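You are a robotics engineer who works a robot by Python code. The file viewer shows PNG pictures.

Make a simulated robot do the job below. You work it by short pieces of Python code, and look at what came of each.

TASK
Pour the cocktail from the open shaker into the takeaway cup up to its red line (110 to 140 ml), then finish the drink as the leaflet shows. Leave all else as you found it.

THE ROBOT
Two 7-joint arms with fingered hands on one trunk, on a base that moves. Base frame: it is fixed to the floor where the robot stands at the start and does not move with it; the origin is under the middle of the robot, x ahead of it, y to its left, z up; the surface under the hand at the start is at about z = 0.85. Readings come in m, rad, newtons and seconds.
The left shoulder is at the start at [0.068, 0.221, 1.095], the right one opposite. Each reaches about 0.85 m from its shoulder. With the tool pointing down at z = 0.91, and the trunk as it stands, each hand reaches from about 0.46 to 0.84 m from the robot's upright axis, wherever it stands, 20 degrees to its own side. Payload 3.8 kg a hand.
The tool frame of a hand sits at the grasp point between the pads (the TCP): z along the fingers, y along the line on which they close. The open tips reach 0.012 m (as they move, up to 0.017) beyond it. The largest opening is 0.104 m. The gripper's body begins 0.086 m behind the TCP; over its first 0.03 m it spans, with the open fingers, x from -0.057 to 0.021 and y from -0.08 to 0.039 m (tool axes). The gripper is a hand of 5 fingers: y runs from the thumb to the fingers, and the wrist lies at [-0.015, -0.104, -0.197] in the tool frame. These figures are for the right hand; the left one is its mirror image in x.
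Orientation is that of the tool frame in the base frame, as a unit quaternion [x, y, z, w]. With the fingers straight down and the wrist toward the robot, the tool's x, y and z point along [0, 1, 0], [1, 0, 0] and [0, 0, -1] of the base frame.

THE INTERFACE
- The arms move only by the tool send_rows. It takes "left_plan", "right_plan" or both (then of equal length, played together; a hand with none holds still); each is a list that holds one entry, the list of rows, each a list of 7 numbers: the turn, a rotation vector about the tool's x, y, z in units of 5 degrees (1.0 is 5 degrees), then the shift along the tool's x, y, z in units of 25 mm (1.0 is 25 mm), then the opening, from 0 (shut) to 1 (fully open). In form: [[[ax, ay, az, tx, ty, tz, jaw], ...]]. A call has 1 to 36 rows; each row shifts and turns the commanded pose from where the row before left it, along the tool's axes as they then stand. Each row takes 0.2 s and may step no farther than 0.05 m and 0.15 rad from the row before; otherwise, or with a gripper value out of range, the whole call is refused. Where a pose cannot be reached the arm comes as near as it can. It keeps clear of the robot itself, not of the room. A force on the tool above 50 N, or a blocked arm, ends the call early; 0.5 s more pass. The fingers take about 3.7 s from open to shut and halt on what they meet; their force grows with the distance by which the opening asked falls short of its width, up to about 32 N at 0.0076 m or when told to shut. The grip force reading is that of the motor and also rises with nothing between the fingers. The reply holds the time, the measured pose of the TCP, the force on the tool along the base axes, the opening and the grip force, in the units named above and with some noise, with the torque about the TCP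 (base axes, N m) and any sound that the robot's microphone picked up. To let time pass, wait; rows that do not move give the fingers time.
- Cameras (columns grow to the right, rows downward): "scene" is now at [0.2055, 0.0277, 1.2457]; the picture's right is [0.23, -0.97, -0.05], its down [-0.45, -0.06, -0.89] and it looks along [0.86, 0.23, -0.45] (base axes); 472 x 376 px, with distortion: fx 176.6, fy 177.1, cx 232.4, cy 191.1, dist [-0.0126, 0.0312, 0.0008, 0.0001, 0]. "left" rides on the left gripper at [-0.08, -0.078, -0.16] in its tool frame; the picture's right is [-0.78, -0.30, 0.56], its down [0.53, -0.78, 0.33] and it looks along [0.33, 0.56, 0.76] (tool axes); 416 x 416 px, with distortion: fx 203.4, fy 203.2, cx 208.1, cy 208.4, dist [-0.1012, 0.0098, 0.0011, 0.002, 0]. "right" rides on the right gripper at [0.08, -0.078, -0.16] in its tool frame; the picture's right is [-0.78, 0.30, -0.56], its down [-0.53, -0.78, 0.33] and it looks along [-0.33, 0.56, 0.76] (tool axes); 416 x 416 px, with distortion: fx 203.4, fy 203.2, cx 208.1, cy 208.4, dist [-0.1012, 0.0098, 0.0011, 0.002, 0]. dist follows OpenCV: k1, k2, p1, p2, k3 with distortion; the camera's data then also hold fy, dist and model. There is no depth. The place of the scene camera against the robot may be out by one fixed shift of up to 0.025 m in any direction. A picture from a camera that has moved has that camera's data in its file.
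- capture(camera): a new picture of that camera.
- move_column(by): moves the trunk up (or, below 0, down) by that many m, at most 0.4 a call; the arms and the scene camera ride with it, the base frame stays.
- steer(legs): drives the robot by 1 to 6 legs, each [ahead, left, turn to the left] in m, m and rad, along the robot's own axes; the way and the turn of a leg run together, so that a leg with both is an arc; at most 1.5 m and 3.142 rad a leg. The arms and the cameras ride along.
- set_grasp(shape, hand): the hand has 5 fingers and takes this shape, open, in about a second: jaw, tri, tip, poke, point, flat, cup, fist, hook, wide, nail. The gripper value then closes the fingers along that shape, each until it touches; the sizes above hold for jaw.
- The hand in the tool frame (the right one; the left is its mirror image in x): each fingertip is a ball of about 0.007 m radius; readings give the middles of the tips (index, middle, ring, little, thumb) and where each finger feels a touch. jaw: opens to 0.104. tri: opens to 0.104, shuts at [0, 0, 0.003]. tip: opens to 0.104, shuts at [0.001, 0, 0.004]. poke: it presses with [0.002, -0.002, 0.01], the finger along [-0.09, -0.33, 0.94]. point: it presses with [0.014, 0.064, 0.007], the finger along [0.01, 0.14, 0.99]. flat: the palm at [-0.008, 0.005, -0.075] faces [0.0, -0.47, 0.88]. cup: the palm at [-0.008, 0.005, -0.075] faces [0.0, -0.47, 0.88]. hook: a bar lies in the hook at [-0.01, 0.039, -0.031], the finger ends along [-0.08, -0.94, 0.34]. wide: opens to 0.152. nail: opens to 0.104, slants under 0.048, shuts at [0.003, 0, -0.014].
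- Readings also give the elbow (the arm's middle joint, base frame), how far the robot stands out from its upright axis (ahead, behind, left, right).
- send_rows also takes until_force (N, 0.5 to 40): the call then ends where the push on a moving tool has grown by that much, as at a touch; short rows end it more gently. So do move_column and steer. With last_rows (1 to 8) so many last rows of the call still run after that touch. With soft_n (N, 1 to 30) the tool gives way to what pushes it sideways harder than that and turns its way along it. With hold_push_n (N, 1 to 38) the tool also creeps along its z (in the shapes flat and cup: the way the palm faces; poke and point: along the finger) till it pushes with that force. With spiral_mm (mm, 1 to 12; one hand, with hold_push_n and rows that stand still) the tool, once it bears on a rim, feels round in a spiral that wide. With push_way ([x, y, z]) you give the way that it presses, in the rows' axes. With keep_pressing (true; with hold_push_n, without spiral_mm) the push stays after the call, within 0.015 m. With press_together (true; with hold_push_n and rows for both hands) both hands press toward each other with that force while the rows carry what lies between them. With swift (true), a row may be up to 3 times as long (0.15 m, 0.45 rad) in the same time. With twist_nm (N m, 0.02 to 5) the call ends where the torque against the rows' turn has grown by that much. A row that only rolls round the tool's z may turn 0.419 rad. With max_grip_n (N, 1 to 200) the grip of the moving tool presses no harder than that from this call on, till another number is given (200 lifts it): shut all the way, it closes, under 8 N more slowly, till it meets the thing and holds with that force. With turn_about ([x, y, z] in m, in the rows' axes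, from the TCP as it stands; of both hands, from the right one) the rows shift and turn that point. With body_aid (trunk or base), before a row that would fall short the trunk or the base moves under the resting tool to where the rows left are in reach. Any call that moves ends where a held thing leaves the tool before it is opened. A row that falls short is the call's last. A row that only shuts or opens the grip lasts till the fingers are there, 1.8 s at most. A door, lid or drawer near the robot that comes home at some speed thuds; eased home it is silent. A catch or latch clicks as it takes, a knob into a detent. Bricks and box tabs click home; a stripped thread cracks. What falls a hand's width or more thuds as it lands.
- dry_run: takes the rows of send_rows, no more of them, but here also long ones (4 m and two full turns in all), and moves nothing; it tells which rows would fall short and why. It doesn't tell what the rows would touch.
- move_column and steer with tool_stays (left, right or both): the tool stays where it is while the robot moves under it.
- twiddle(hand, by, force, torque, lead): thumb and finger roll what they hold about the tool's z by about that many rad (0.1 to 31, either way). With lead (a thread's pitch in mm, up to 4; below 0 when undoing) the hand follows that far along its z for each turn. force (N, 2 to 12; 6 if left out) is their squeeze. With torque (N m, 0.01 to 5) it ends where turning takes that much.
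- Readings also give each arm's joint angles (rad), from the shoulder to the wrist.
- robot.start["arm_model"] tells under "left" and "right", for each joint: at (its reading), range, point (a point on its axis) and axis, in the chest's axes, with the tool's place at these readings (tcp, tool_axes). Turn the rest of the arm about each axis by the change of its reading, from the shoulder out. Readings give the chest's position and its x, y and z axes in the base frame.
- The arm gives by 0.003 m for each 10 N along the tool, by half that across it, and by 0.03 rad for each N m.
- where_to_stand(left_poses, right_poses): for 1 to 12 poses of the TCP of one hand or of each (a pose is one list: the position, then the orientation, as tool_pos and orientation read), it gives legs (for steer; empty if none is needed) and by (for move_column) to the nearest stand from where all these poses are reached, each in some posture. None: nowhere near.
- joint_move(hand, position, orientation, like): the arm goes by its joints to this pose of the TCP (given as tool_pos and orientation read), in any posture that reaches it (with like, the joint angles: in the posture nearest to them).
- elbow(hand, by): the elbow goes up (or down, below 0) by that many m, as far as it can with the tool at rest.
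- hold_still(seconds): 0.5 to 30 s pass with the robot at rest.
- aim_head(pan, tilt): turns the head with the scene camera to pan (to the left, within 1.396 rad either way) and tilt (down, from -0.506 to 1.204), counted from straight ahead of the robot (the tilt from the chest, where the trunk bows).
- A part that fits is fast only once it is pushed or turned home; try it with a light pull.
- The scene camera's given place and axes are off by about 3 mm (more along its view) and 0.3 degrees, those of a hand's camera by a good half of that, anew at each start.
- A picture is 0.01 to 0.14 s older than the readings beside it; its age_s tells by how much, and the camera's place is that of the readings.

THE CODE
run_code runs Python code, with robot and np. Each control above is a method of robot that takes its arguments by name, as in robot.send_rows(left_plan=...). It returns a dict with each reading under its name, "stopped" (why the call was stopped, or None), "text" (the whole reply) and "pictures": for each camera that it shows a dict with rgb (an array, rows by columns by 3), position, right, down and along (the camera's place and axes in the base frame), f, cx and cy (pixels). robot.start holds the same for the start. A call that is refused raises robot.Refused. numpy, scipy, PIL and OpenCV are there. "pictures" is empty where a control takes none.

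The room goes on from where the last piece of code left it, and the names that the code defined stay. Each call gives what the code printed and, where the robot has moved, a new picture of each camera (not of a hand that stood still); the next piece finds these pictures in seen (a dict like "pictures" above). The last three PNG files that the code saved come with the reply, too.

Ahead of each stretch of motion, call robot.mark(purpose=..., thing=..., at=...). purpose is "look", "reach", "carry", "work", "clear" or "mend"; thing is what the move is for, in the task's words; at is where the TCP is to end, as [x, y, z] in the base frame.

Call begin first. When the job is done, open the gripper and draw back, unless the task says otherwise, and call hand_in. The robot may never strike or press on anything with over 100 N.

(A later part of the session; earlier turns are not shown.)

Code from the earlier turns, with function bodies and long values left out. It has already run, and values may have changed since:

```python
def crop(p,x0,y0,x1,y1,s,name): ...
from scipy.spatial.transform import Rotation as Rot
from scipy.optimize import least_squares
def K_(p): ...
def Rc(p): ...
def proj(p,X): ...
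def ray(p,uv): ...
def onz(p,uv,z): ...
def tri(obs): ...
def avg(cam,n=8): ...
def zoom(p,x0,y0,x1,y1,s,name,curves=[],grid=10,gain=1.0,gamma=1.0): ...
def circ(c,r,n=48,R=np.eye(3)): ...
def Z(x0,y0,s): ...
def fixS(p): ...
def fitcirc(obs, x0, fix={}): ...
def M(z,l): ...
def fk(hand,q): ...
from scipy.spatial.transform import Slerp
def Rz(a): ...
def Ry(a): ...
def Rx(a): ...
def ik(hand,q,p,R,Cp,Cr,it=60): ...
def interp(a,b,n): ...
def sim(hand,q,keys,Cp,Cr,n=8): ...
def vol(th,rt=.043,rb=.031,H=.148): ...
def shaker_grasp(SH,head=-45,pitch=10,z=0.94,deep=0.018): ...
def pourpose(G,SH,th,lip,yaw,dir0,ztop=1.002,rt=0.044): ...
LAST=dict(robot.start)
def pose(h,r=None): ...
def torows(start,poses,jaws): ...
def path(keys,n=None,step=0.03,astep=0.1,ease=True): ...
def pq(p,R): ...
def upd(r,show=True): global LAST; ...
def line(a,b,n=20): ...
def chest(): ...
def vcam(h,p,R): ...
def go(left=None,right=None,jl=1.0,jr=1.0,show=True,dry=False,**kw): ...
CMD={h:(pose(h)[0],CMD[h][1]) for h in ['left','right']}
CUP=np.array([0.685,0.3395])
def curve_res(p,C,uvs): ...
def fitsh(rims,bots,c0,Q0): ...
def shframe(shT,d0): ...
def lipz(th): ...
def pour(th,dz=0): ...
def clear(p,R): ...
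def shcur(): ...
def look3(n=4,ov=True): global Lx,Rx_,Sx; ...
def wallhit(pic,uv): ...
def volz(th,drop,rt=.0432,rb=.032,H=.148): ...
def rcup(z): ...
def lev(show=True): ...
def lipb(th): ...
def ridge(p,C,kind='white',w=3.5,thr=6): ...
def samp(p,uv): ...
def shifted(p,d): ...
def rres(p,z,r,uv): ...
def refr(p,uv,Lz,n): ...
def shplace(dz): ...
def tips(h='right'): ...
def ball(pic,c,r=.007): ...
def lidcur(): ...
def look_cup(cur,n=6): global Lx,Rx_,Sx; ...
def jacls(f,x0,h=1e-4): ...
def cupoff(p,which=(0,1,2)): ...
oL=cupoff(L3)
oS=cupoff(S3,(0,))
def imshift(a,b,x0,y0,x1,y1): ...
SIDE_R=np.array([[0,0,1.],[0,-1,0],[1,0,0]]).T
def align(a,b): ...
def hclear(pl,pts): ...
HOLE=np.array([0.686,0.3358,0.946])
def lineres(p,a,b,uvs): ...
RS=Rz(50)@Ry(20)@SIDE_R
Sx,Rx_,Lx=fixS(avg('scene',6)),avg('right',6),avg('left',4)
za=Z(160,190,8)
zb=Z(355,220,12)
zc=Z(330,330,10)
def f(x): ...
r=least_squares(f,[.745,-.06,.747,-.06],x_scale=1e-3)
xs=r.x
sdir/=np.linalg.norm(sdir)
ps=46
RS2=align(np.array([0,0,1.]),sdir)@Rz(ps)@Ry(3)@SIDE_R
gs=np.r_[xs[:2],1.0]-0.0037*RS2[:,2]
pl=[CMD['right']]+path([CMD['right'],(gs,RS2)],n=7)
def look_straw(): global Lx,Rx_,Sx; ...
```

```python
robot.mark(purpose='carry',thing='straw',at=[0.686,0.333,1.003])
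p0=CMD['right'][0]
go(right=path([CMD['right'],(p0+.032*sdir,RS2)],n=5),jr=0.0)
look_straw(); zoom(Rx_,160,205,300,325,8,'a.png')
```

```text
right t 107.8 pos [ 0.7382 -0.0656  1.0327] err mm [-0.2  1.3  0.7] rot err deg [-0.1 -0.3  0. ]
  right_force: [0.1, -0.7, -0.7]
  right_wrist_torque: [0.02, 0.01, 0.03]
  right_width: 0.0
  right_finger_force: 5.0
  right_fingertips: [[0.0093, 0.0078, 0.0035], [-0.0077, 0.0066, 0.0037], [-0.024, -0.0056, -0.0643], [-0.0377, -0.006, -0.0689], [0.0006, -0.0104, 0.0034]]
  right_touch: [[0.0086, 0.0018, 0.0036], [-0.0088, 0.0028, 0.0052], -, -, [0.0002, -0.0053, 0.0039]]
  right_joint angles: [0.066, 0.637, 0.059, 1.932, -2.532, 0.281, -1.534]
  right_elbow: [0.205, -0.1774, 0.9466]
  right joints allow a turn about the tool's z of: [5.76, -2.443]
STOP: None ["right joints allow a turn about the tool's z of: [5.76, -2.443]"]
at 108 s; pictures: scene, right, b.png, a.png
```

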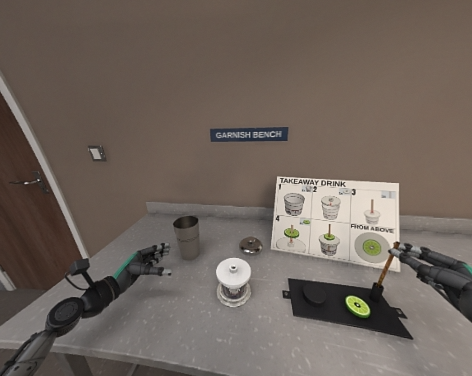

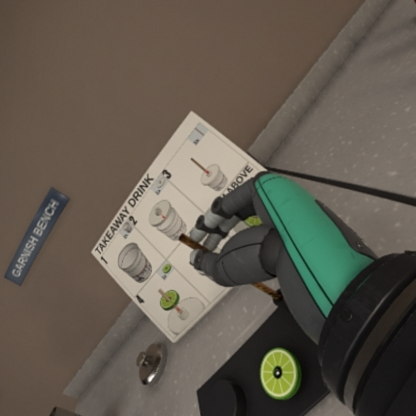

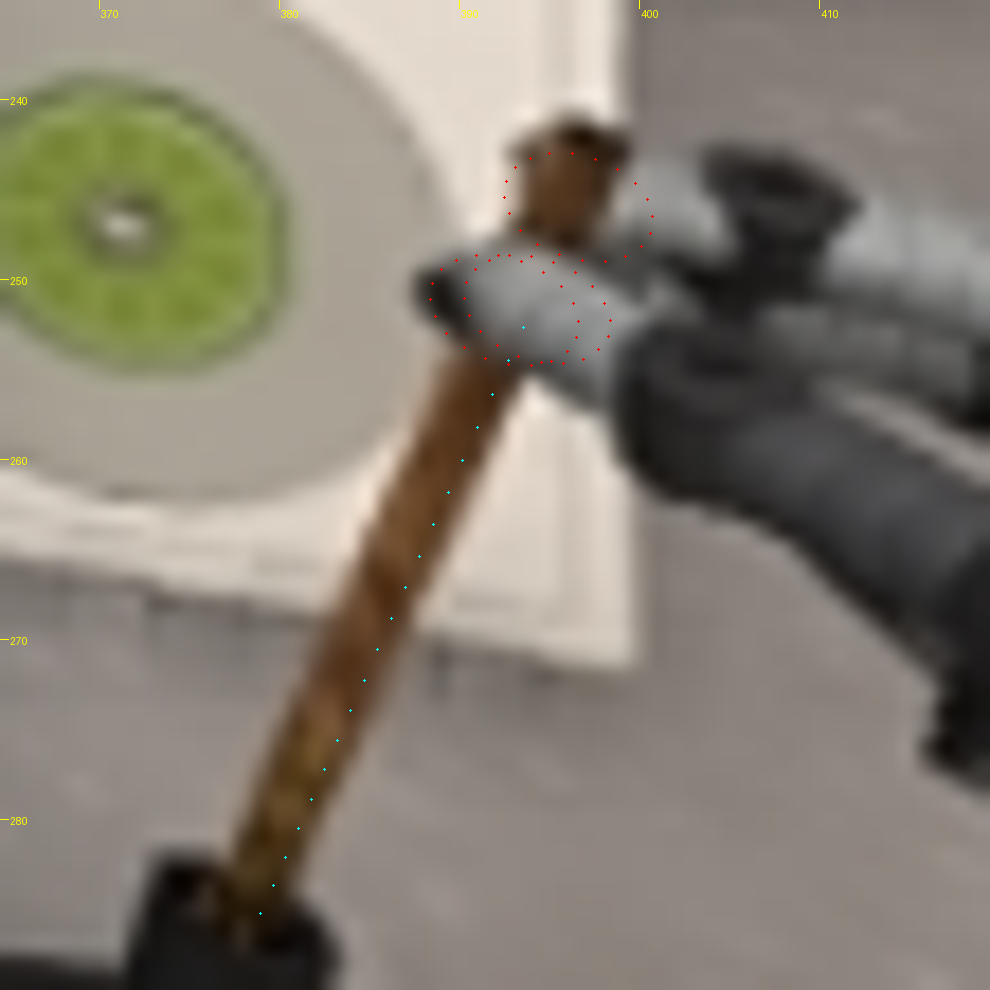

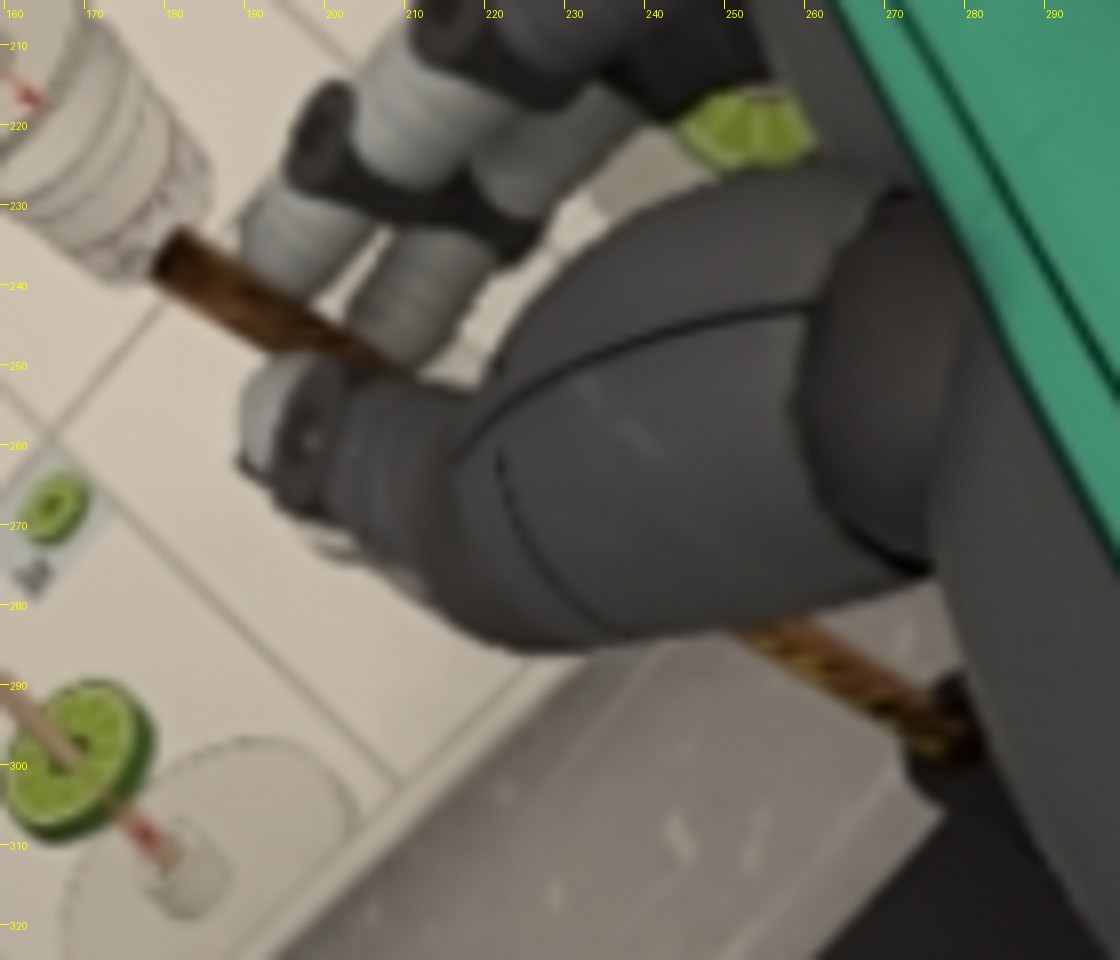

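```python
Sfree,Lfree=Sx,avg('left',8)
RC_=Rz(80)@Ry(3.5)@SIDE_R
hov=np.r_[HOLE[:2],1.113]-RC_@np.array([0,-.0015,.0042])
mid=Slerp([0,1],Rot.from_matrix([RS2,RC_]))
keys=[CMD['right'],(p0+.07*sdir,RS2),(np.array([.725,.03,1.115]),mid(.25).as_matrix()),(np.array([.697,.24,1.125]),mid(.8).as_matrix()),(hov,RC_)]
pl=path(keys,n=24)
if go(right=pl,jr=0.0,dry=True): go(right=pl,jr=0.0)
def look_ins(n=8,cur=[]):
    global Sx,Rx_,Lx
    Sx,Rx_,Lx=fixS(avg('scene',n)),avg('right',n),avg('left',n)
    zoom(Rx_,160,205,300,345,7,'a.png',cur); zoom(Sx,195,195,275,310,10,'b.png',cur); zoom(Lx,236,250,416,390,7,'c.png',cur)
look_ins()
```

```text
every row is in reach
right fingertips at the last pose, as now bent (base frame): [[0.692, 0.335, 1.124], [0.692, 0.334, 1.107], [0.668, 0.269, 1.095], [0.667, 0.263, 1.083], [0.675, 0.338, 1.115]]
right t 113.0 pos [0.685  0.3327 1.116 ] err mm [-1.7  1.3  2.7] rot err deg [-0.1 -0.1  0. ]
  right_force: [-0.1, -0.6, -0.6]
  right_wrist_torque: [0.01, 0.0, 0.02]
  right_width: 0.0
  right_finger_force: 5.3
  right_fingertips: [[0.009, 0.0082, 0.0049], [-0.0077, 0.0066, 0.0037], [-0.0254, -0.0042, -0.0639], [-0.0377, -0.006, -0.0689], [0.0007, -0.0112, 0.0038]]
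  right_touch: [[0.0089, 0.0027, 0.0039], [-0.0084, 0.0025, 0.0057], -, -, [0.0012, -0.0057, 0.0044]]
  right_joint angles: [0.607, 0.197, -0.606, 1.944, -2.716, 0.684, -1.518]
  right_elbow: [0.3445, -0.0394, 0.9426]
  right joints allow a turn about the tool's z of: [4.014, -2.618]
STOP: None ["right joints allow a turn about the tool's z of: [4.014, -2.618]"]
at 113 s; pictures: scene, right, a.png, b.png, c.png
```

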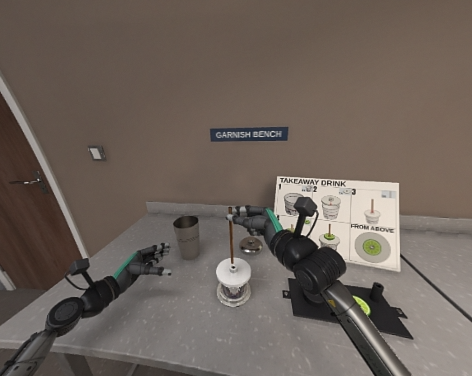

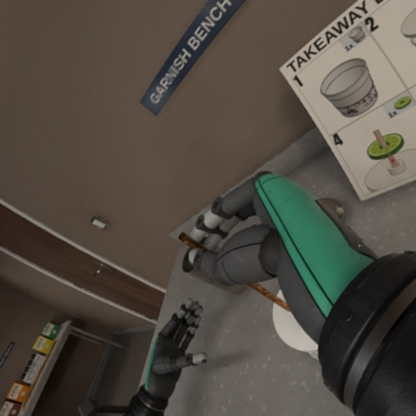

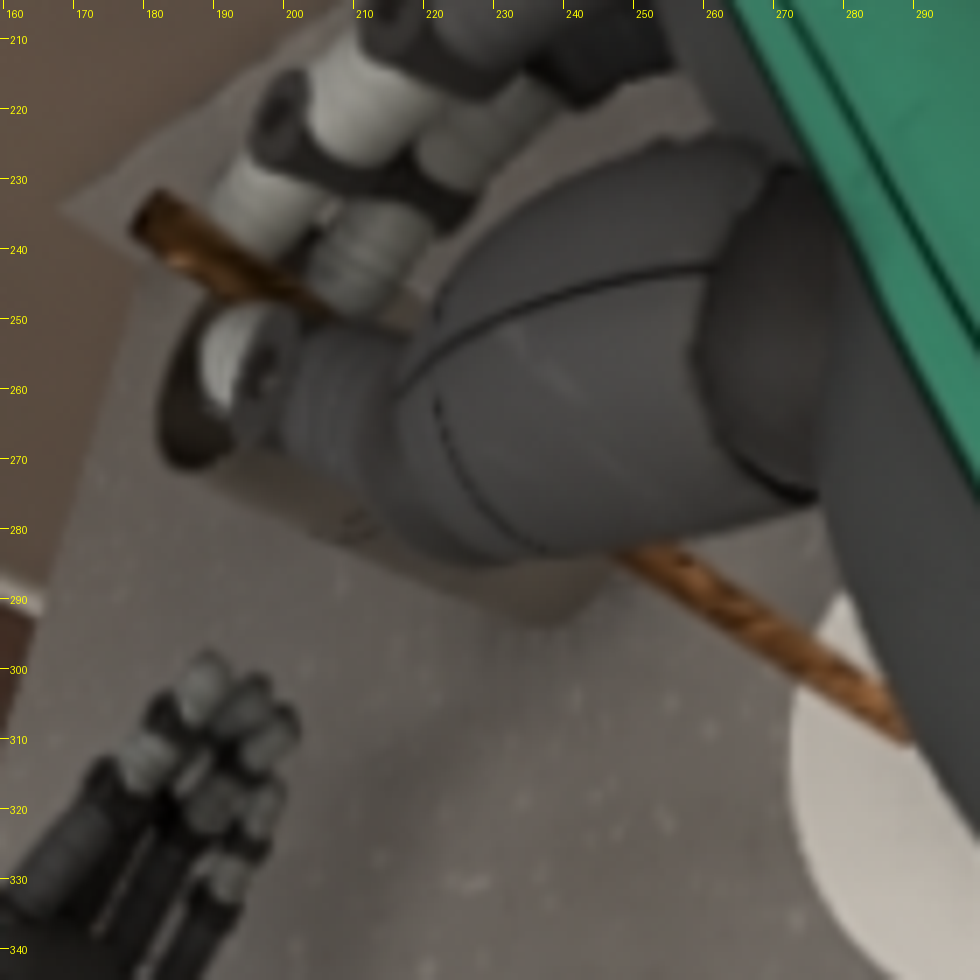

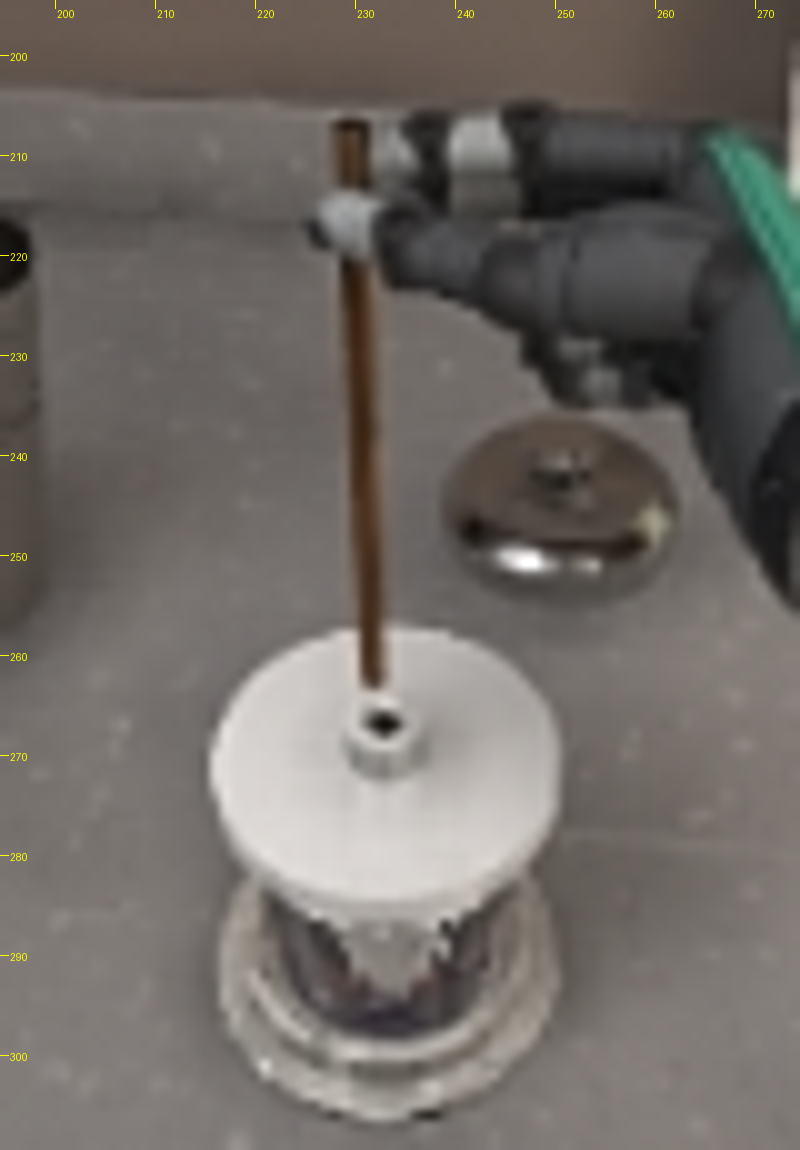

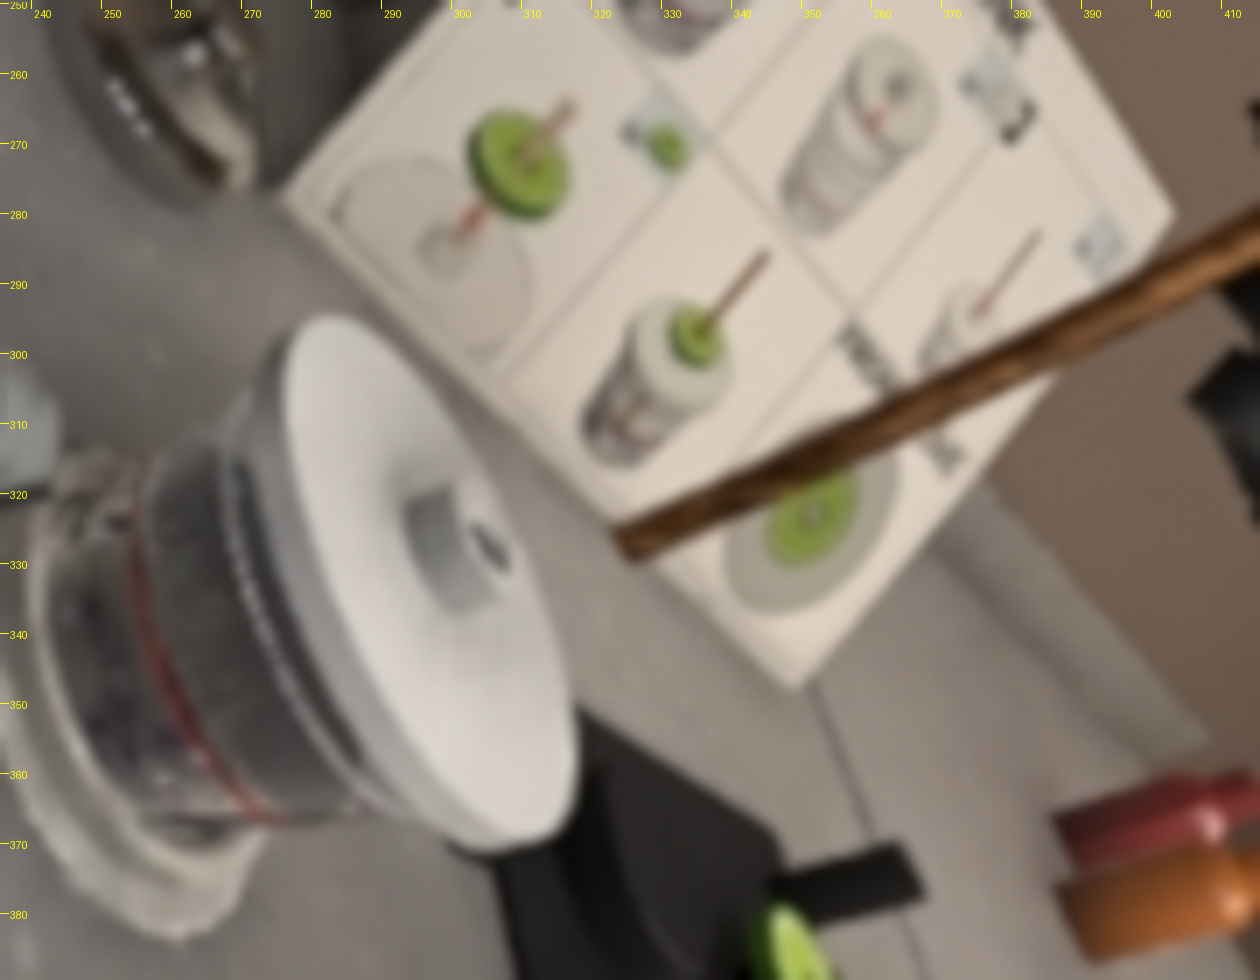

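```python
zb=Z(195,195,10); zc=Z(236,250,7); za=Z(160,205,7)
def cams(): return shifted(Sx,oS),shifted(Lx,oL)
SC,LC=cams()
Hh,e=tri([(SC,zb(384,721)),(LC,zc(490,547))]); print('hole',Hh,e)
tp,e=tri([(SC,zb(373,682)),(LC,zc(625,546))]); print('tip',tp,e)
def center(p,a,b,w=6,n=12):
    a=np.array(a,float);b=np.array(b,float); t=(b-a)/np.linalg.norm(b-a); nn=np.array([t[1],-t[0]]); s=np.arange(-w,w+.01,.25); out=[]
    for c in np.linspace(a,b,n):
        v=samp(p,c+s[:,None]*nn); y=(v[:,0]-v[:,2])/(v.sum(1)+10); y=np.clip(y-(y.max()+max(y[0],y[-1]))/2,0,None)
        if y.sum()>0: out.append(c+nn*(y*s).sum()/y.sum())
    return out
us=center(Sx,zb(357,280),zb(372,660),4); ul=center(Lx,zc(650,533),zc(1220,255),7)
def f(x):
    a=np.r_[x[:2],1.11]; b=np.r_[x[2:],.97]
    return lineres(SC,a,b,us)+lineres(LC,a,b,ul)
r=least_squares(f,[.685,.34,.685,.34],x_scale=1e-3); print(r.x,np.abs(r.fun).mean()); xq=r.x
print(lineres(Rx_,np.r_[xq[:2],1.11],np.r_[xq[2:],.97],M(za,[(145,212),(660,565),(890,718)])))
```

```text
hole [0.683835   0.33753741 0.94708051] [array([-0. ,  0.2]), array([ 0.2, -0.4])]
tip [0.67362797 0.33763723 0.9726614 ] [array([ 0. , -0.2]), array([-0.2,  0.4])]
[0.68066122 0.34070874 0.67406257 0.33787525] 0.17572819845249155
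[np.float64(-3.6214876010559442), np.float64(-2.0026959006285288), np.float64(-1.2939357124911148)]
at 113 s; pictures: none, as the robot has not moved
```

```python
d=np.r_[xq[:2]-xq[2:],.14]; d/=np.linalg.norm(d); Q=align(d,np.array([0,0,1.]))
RI=Q@RC_; t=CMD['right'][0]+[Hh[0]-xq[0]-.0002,Hh[1]-xq[1]-.0001,-0.021]
go(right=path([CMD['right'],(t,RI)],n=6),jr=0.0)
def meas_ins():
    global xq,SC,LC
    look_ins(); SC,LC=cams(); p,R=pose('right'); zt=p[2]-0.1435
    A=np.r_[Hh[:2],max(zt+.008,.956)]; B=np.r_[Hh[:2],p[2]-.025]; B2=np.r_[Hh[:2],min(p[2]-.025,1.075)]
    us=center(Sx,proj(SC,A)[0],proj(SC,B)[0],4.5); ul=center(Lx,proj(LC,A)[0],proj(LC,B2)[0],8)
    def f(x):
        a=np.r_[x[:2],p[2]]; b=np.r_[x[2:],max(zt,.947)]
        return lineres(SC,a,b,us)+lineres(LC,a,b,ul)
    r=least_squares(f,[.685,.34,.685,.34],x_scale=1e-3,loss='soft_l1',f_scale=.3); xq=r.x
    print('top off',((xq[:2]-Hh[:2])*1000).round(1),'tip off',((xq[2:]-Hh[:2])*1000).round(1),np.abs(r.fun).mean())
    ax=[line(Hh,Hh+[0,0,.1])]
    zoom(SC,210,225,256,300,14,'b.png',ax); zoom(LC,266,280,376,375,10,'c.png',ax)
meas_ins()
```

```text
right t 114.5 pos [0.6895 0.3295 1.0944] err mm [-0.2  1.4  2.1] rot err deg [0.2 0.1 0.2]
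  right_force: [0.3, 0.0, 0.1]
  right_wrist_torque: [0.01, -0.03, 0.0]
  right_width: 0.0
  right_finger_force: 5.0
  right_fingertips: [[0.0099, 0.0088, 0.0048], [-0.0092, 0.0084, 0.0049], [-0.0254, -0.0042, -0.0639], [-0.0377, -0.006, -0.0689], [0.0007, -0.0112, 0.0038]]
  right_touch: [[0.0105, 0.0033, 0.0037], [-0.0092, 0.0028, 0.0047], -, -, [-0.0003, -0.005, 0.0039]]
  right_joint angles: [0.565, 0.222, -0.621, 1.899, -2.709, 0.545, -1.555]
  right_elbow: [0.3339, -0.0457, 0.9345]
  right joints allow a turn about the tool's z of: [4.014, -2.618]
STOP: None ["right joints allow a turn about the tool's z of: [4.014, -2.618]"]
top off [2.8 0.7] tip off [7.1 2.1] 0.09214133106287369
at 115 s; pictures: scene, right, a.png, b.png, c.png
```

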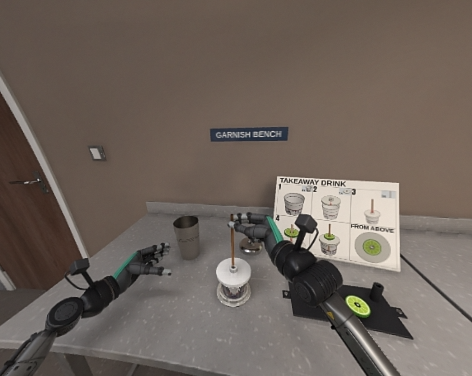

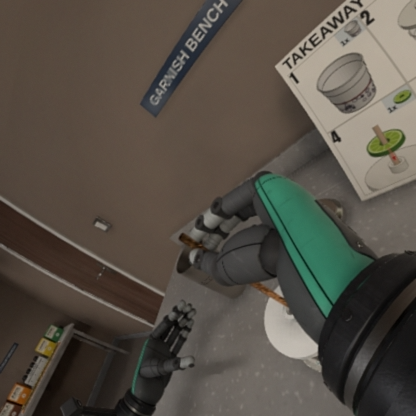

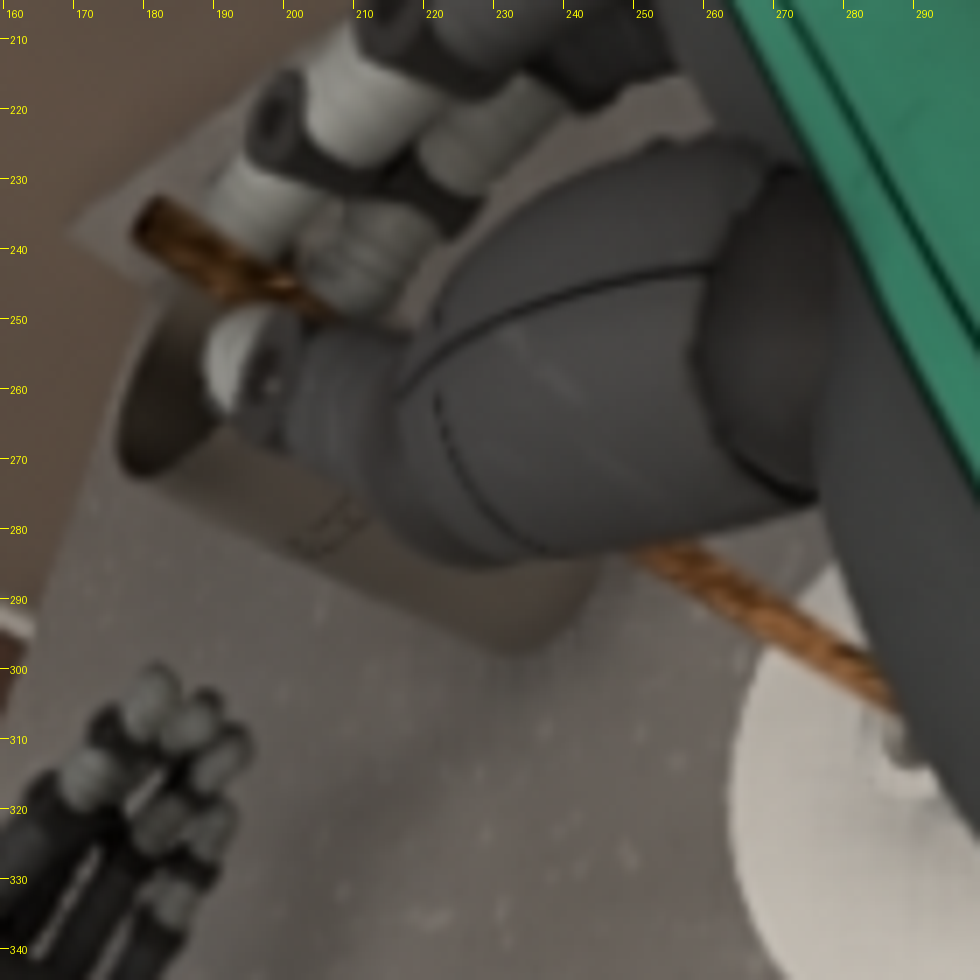

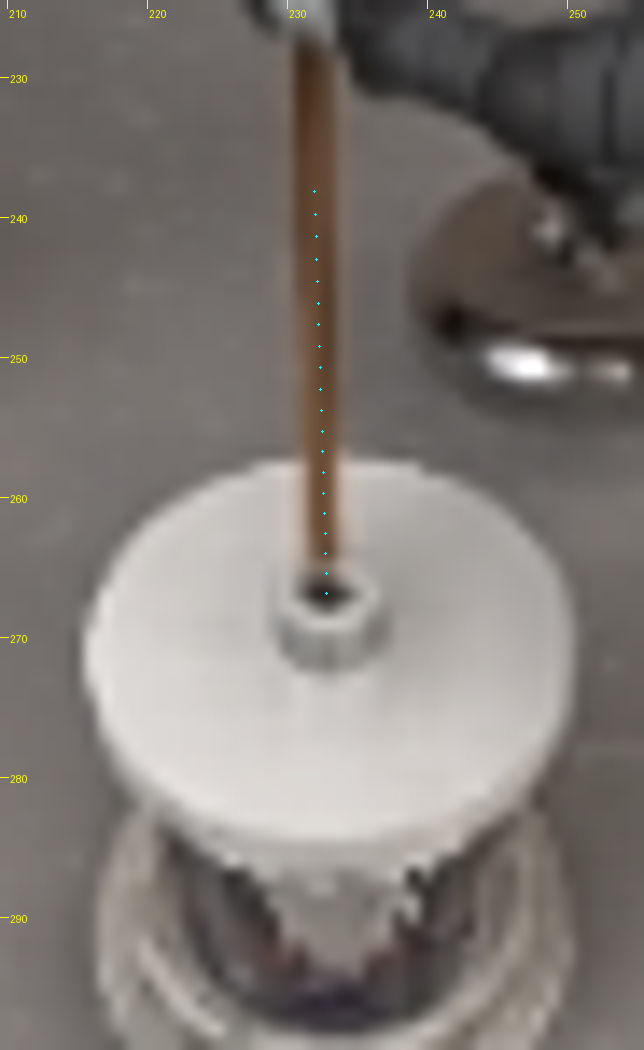

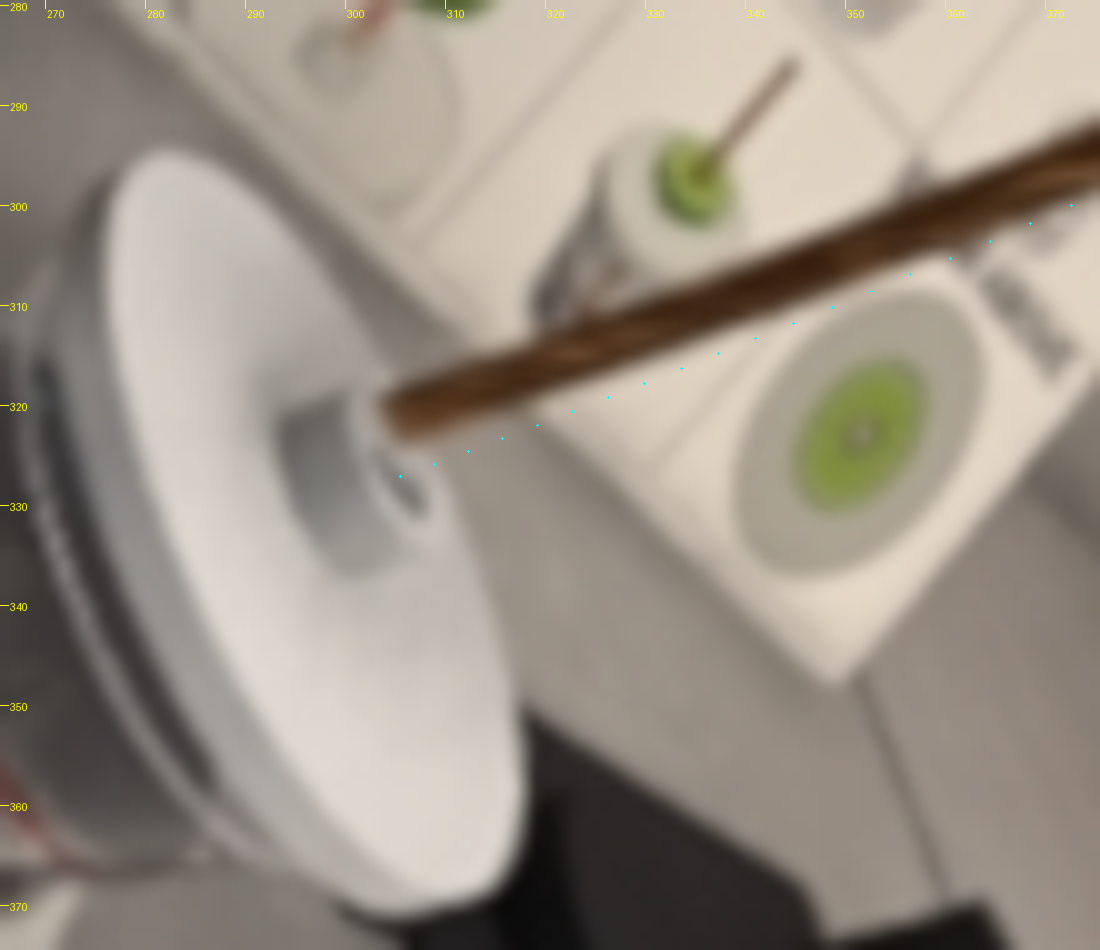

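```python
def adjust(dtop,dtip,dz=0,n=3):
    p,R=CMD['right']; e=np.array(dtip)-np.array(dtop)
    Q=align(np.array([0,0,-1.]),np.r_[e,-.1435]/np.linalg.norm(np.r_[e,-.1435])) if np.linalg.norm(e)>1e-6 else np.eye(3)
    return go(right=path([CMD['right'],(p+np.r_[dtop,dz],Q@R)],n=n),jr=0.0)
adjust([-.0035,-.001],[-.0068,-.002])
meas_ins()
```

```text
right t 115.6 pos [0.6859 0.3279 1.093 ] err mm [-0.3  0.8  0.7] rot err deg [ 0.3 -0.2  0.2]
  right_force: [-0.9, -0.5, -0.4]
  right_wrist_torque: [-0.01, 0.0, -0.02]
  right_width: 0.0
  right_finger_force: 5.0
  right_fingertips: [[0.0099, 0.0088, 0.0048], [-0.0092, 0.0084, 0.0049], [-0.0254, -0.0042, -0.0639], [-0.0377, -0.006, -0.0689], [0.0007, -0.0112, 0.0038]]
  right_touch: [[0.0101, 0.0027, 0.0044], [-0.0081, 0.0022, 0.0054], -, -, [-0.0008, -0.0042, 0.0036]]
  right_joint angles: [0.559, 0.225, -0.618, 1.918, -2.71, 0.571, -1.545]
  right_elbow: [0.3318, -0.0447, 0.9348]
  right joints allow a turn about the tool's z of: [4.014, -2.618]
STOP: None ["right joints allow a turn about the tool's z of: [4.014, -2.618]"]
top off [ 0.3 -1. ] tip off [1.6 0.4] 0.0851550352080803
at 116 s; pictures: scene, right, a.png, b.png, c.png
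```

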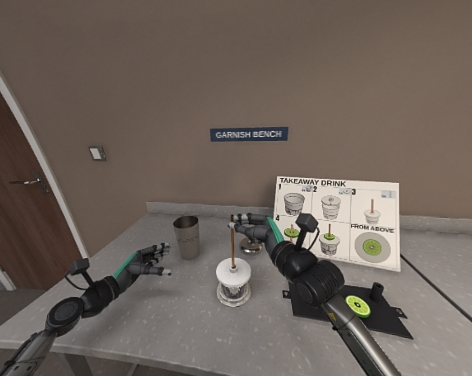

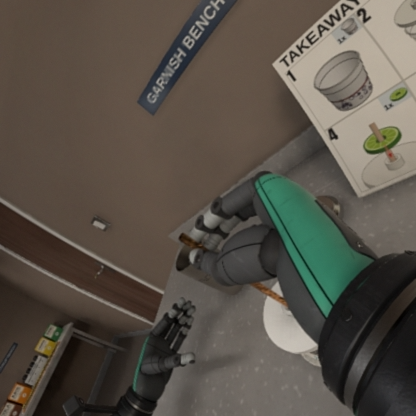

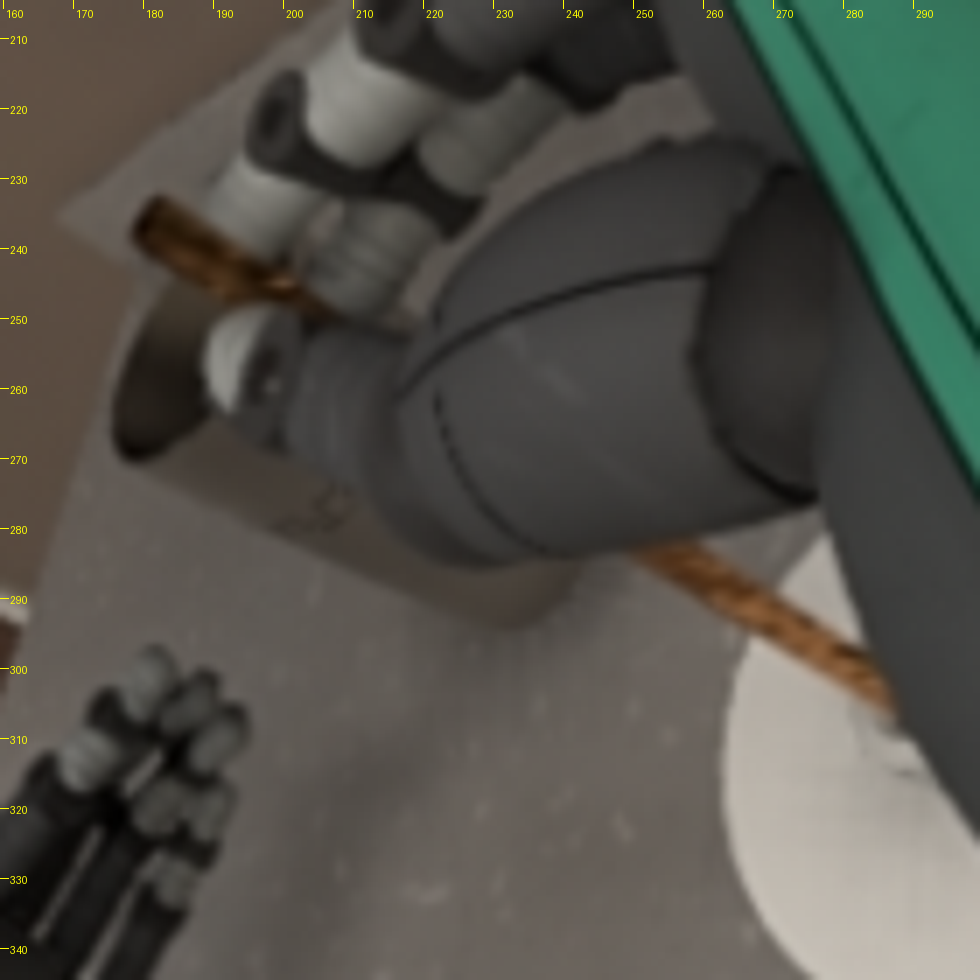

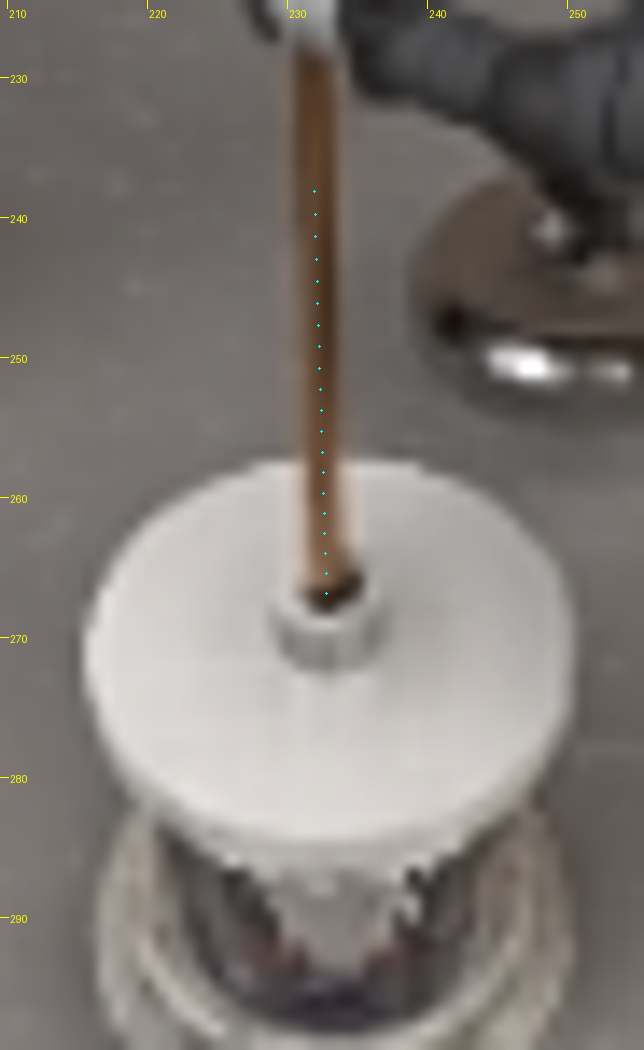

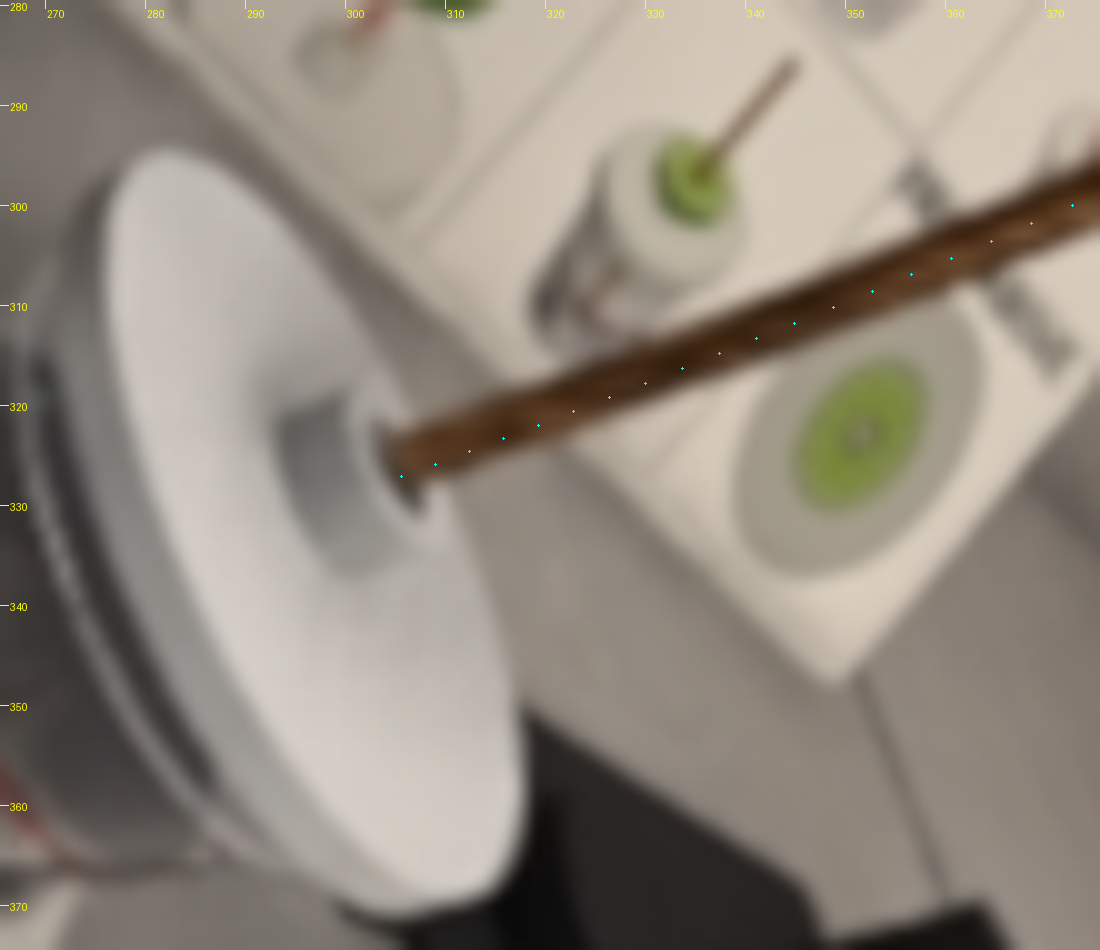

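```python
p,R=CMD['right']; p=p+[-.001,0,0]
robot.mark(purpose='work',thing='straw',at=[float(p[0]),float(p[1]),1.003])
go(right=[(p+[0,0,-d],R) for d in [.002,.005,.008,.012,.016,.02,.025,.03]],jr=0.0,until_force=2.5)
meas_ins()
```

```text
right t 117.7 pos [0.6835 0.3281 1.0641] err mm [-1.7  1.   1.8] rot err deg [ 0.3 -0.2  0.2]
  right_force: [0.0, -0.3, 0.0]
  right_wrist_torque: [0.01, -0.02, 0.04]
  right_width: 0.0
  right_finger_force: 5.0
  right_fingertips: [[0.0099, 0.0088, 0.0048], [-0.0092, 0.0084, 0.0049], [-0.0254, -0.0042, -0.0639], [-0.0377, -0.006, -0.0689], [-0.0001, -0.0112, 0.0039]]
  right_touch: [[0.0097, 0.003, 0.004], [-0.0092, 0.0036, 0.004], -, -, [0.0002, -0.0054, 0.0038]]
  right_joint angles: [0.511, 0.244, -0.637, 1.89, -2.714, 0.49, -1.562]
  right_elbow: [0.3197, -0.0478, 0.9307]
  right joints allow a turn about the tool's z of: [4.014, -2.618]
STOP: None ["right joints allow a turn about the tool's z of: [4.014, -2.618]"]
top off [-2.2 -1.6] tip off [0.  0.5] 0.05795132637725361
at 118 s; pictures: scene, right, a.png, b.png, c.png
```

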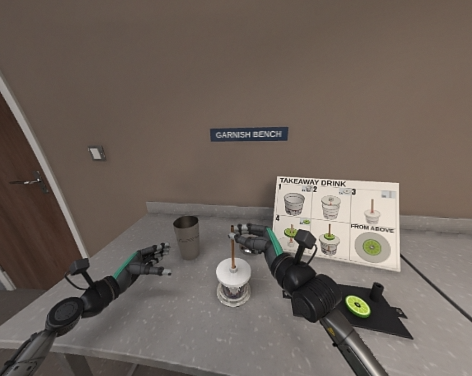

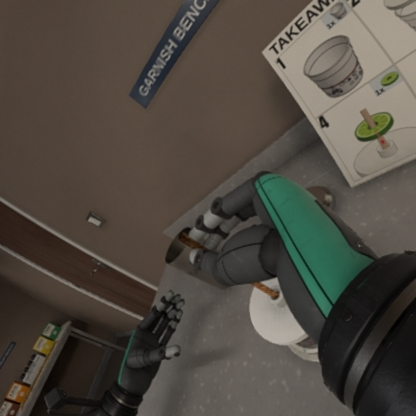

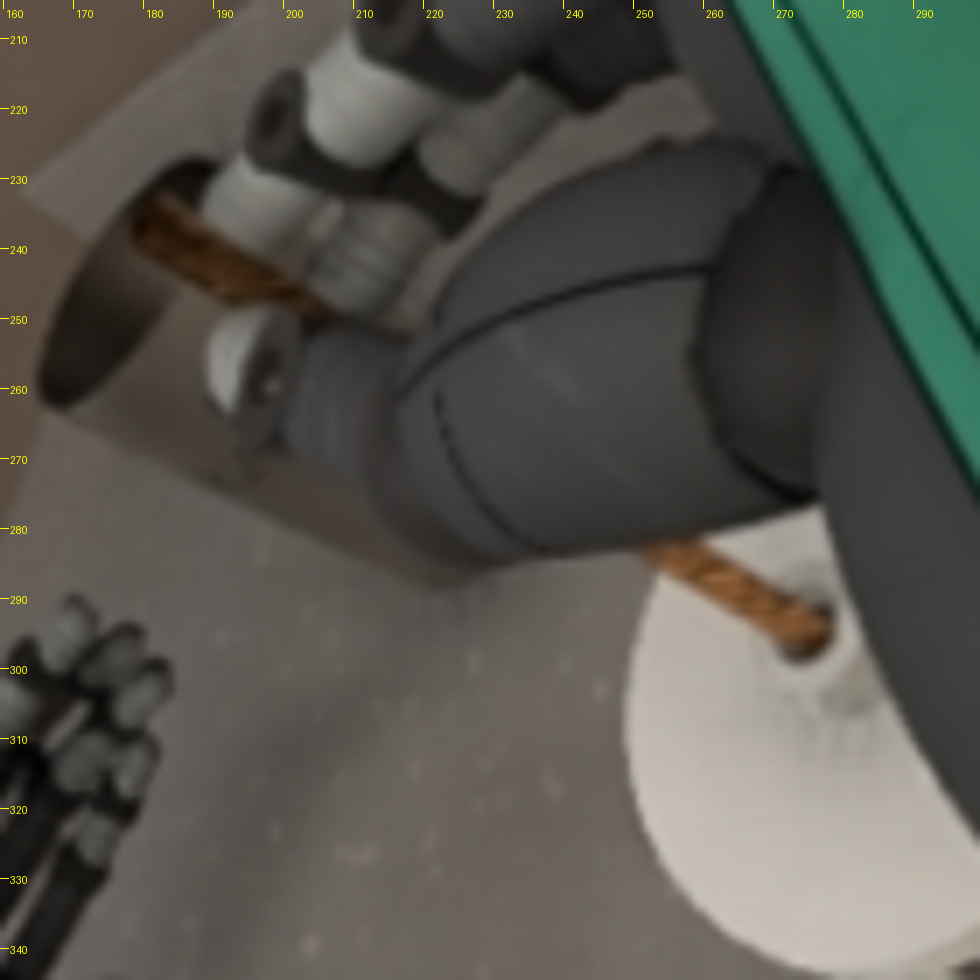

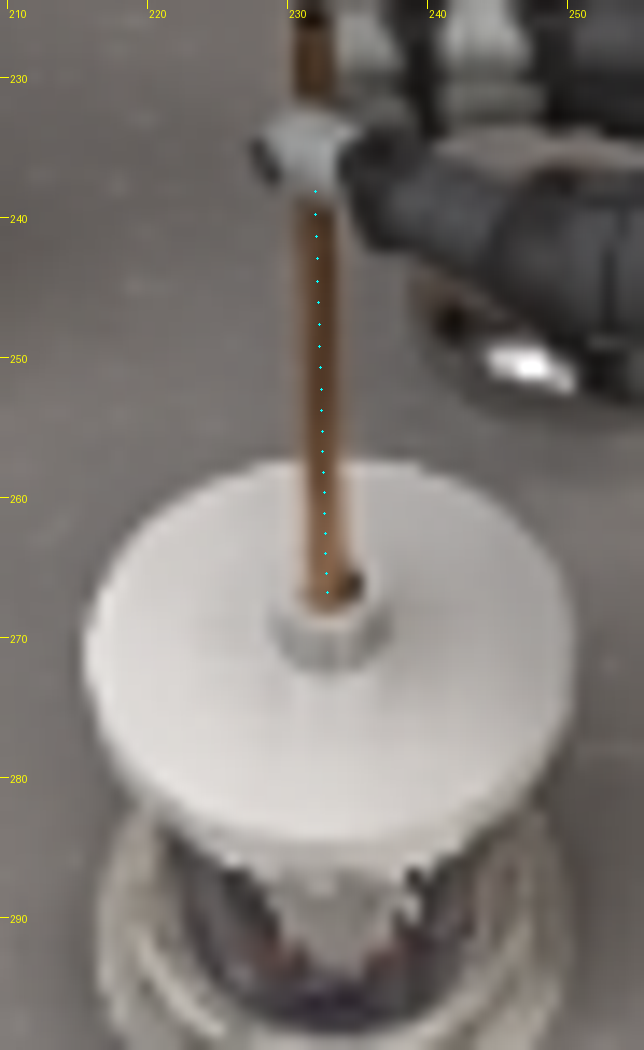

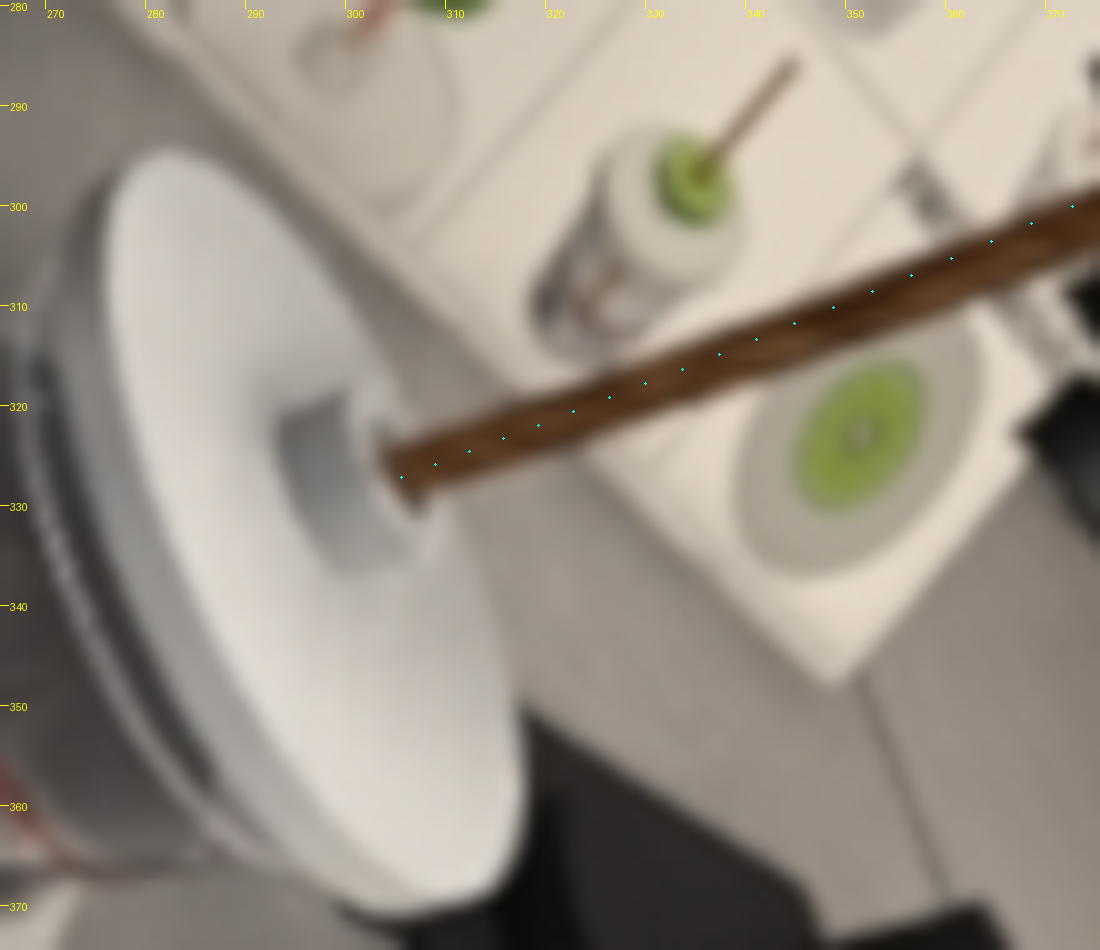

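```python
p,R=CMD['right']
go(right=[(p+np.array([.002,.0014,0])*min(1,d/.02)+[0,0,-d],R) for d in list(np.arange(1,12)*.005)+[.058,.06,.062,.064,.066]],jr=0.0,until_force=2.2)
look_ins()
```

```text
right t 121.2 pos [0.6858 0.3296 1.0052] err mm [-1.4  1.1  8.9] rot err deg [ 0.3 -0.2  0.2]
  right_force: [-0.5, -0.2, 0.3]
  right_wrist_torque: [0.01, -0.01, 0.02]
  right_width: 0.0
  right_finger_force: 4.9
  right_fingertips: [[0.0099, 0.0088, 0.0048], [-0.0092, 0.0084, 0.0049], [-0.0254, -0.0042, -0.0639], [-0.0377, -0.006, -0.0689], [0.0008, -0.0111, 0.0038]]
  right_touch: [[0.0095, 0.0028, 0.0037], [-0.0092, 0.0029, 0.0054], -, -, [0.0011, -0.0046, 0.0038]]
  right_joint angles: [0.426, 0.218, -0.632, 1.782, -2.616, 0.351, -1.749]
  right_elbow: [0.3, -0.0453, 0.9167]
  right joints allow a turn about the tool's z of: [4.189, -2.443]
STOP: stopped in row 15 (right hand): the force on the tool changed by as much as was asked; the commanded pose now lies on the row's line, as far along as the tool got ["right joints allow a turn about the tool's z of: [4.189, -2.443]", "stopped in row 15 (right hand): the force on the tool changed by as much as was asked; the commanded pose now lies on the row's line, as far along as the tool got"]
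at 121 s; pictures: scene, right, a.png, b.png, c.png
```

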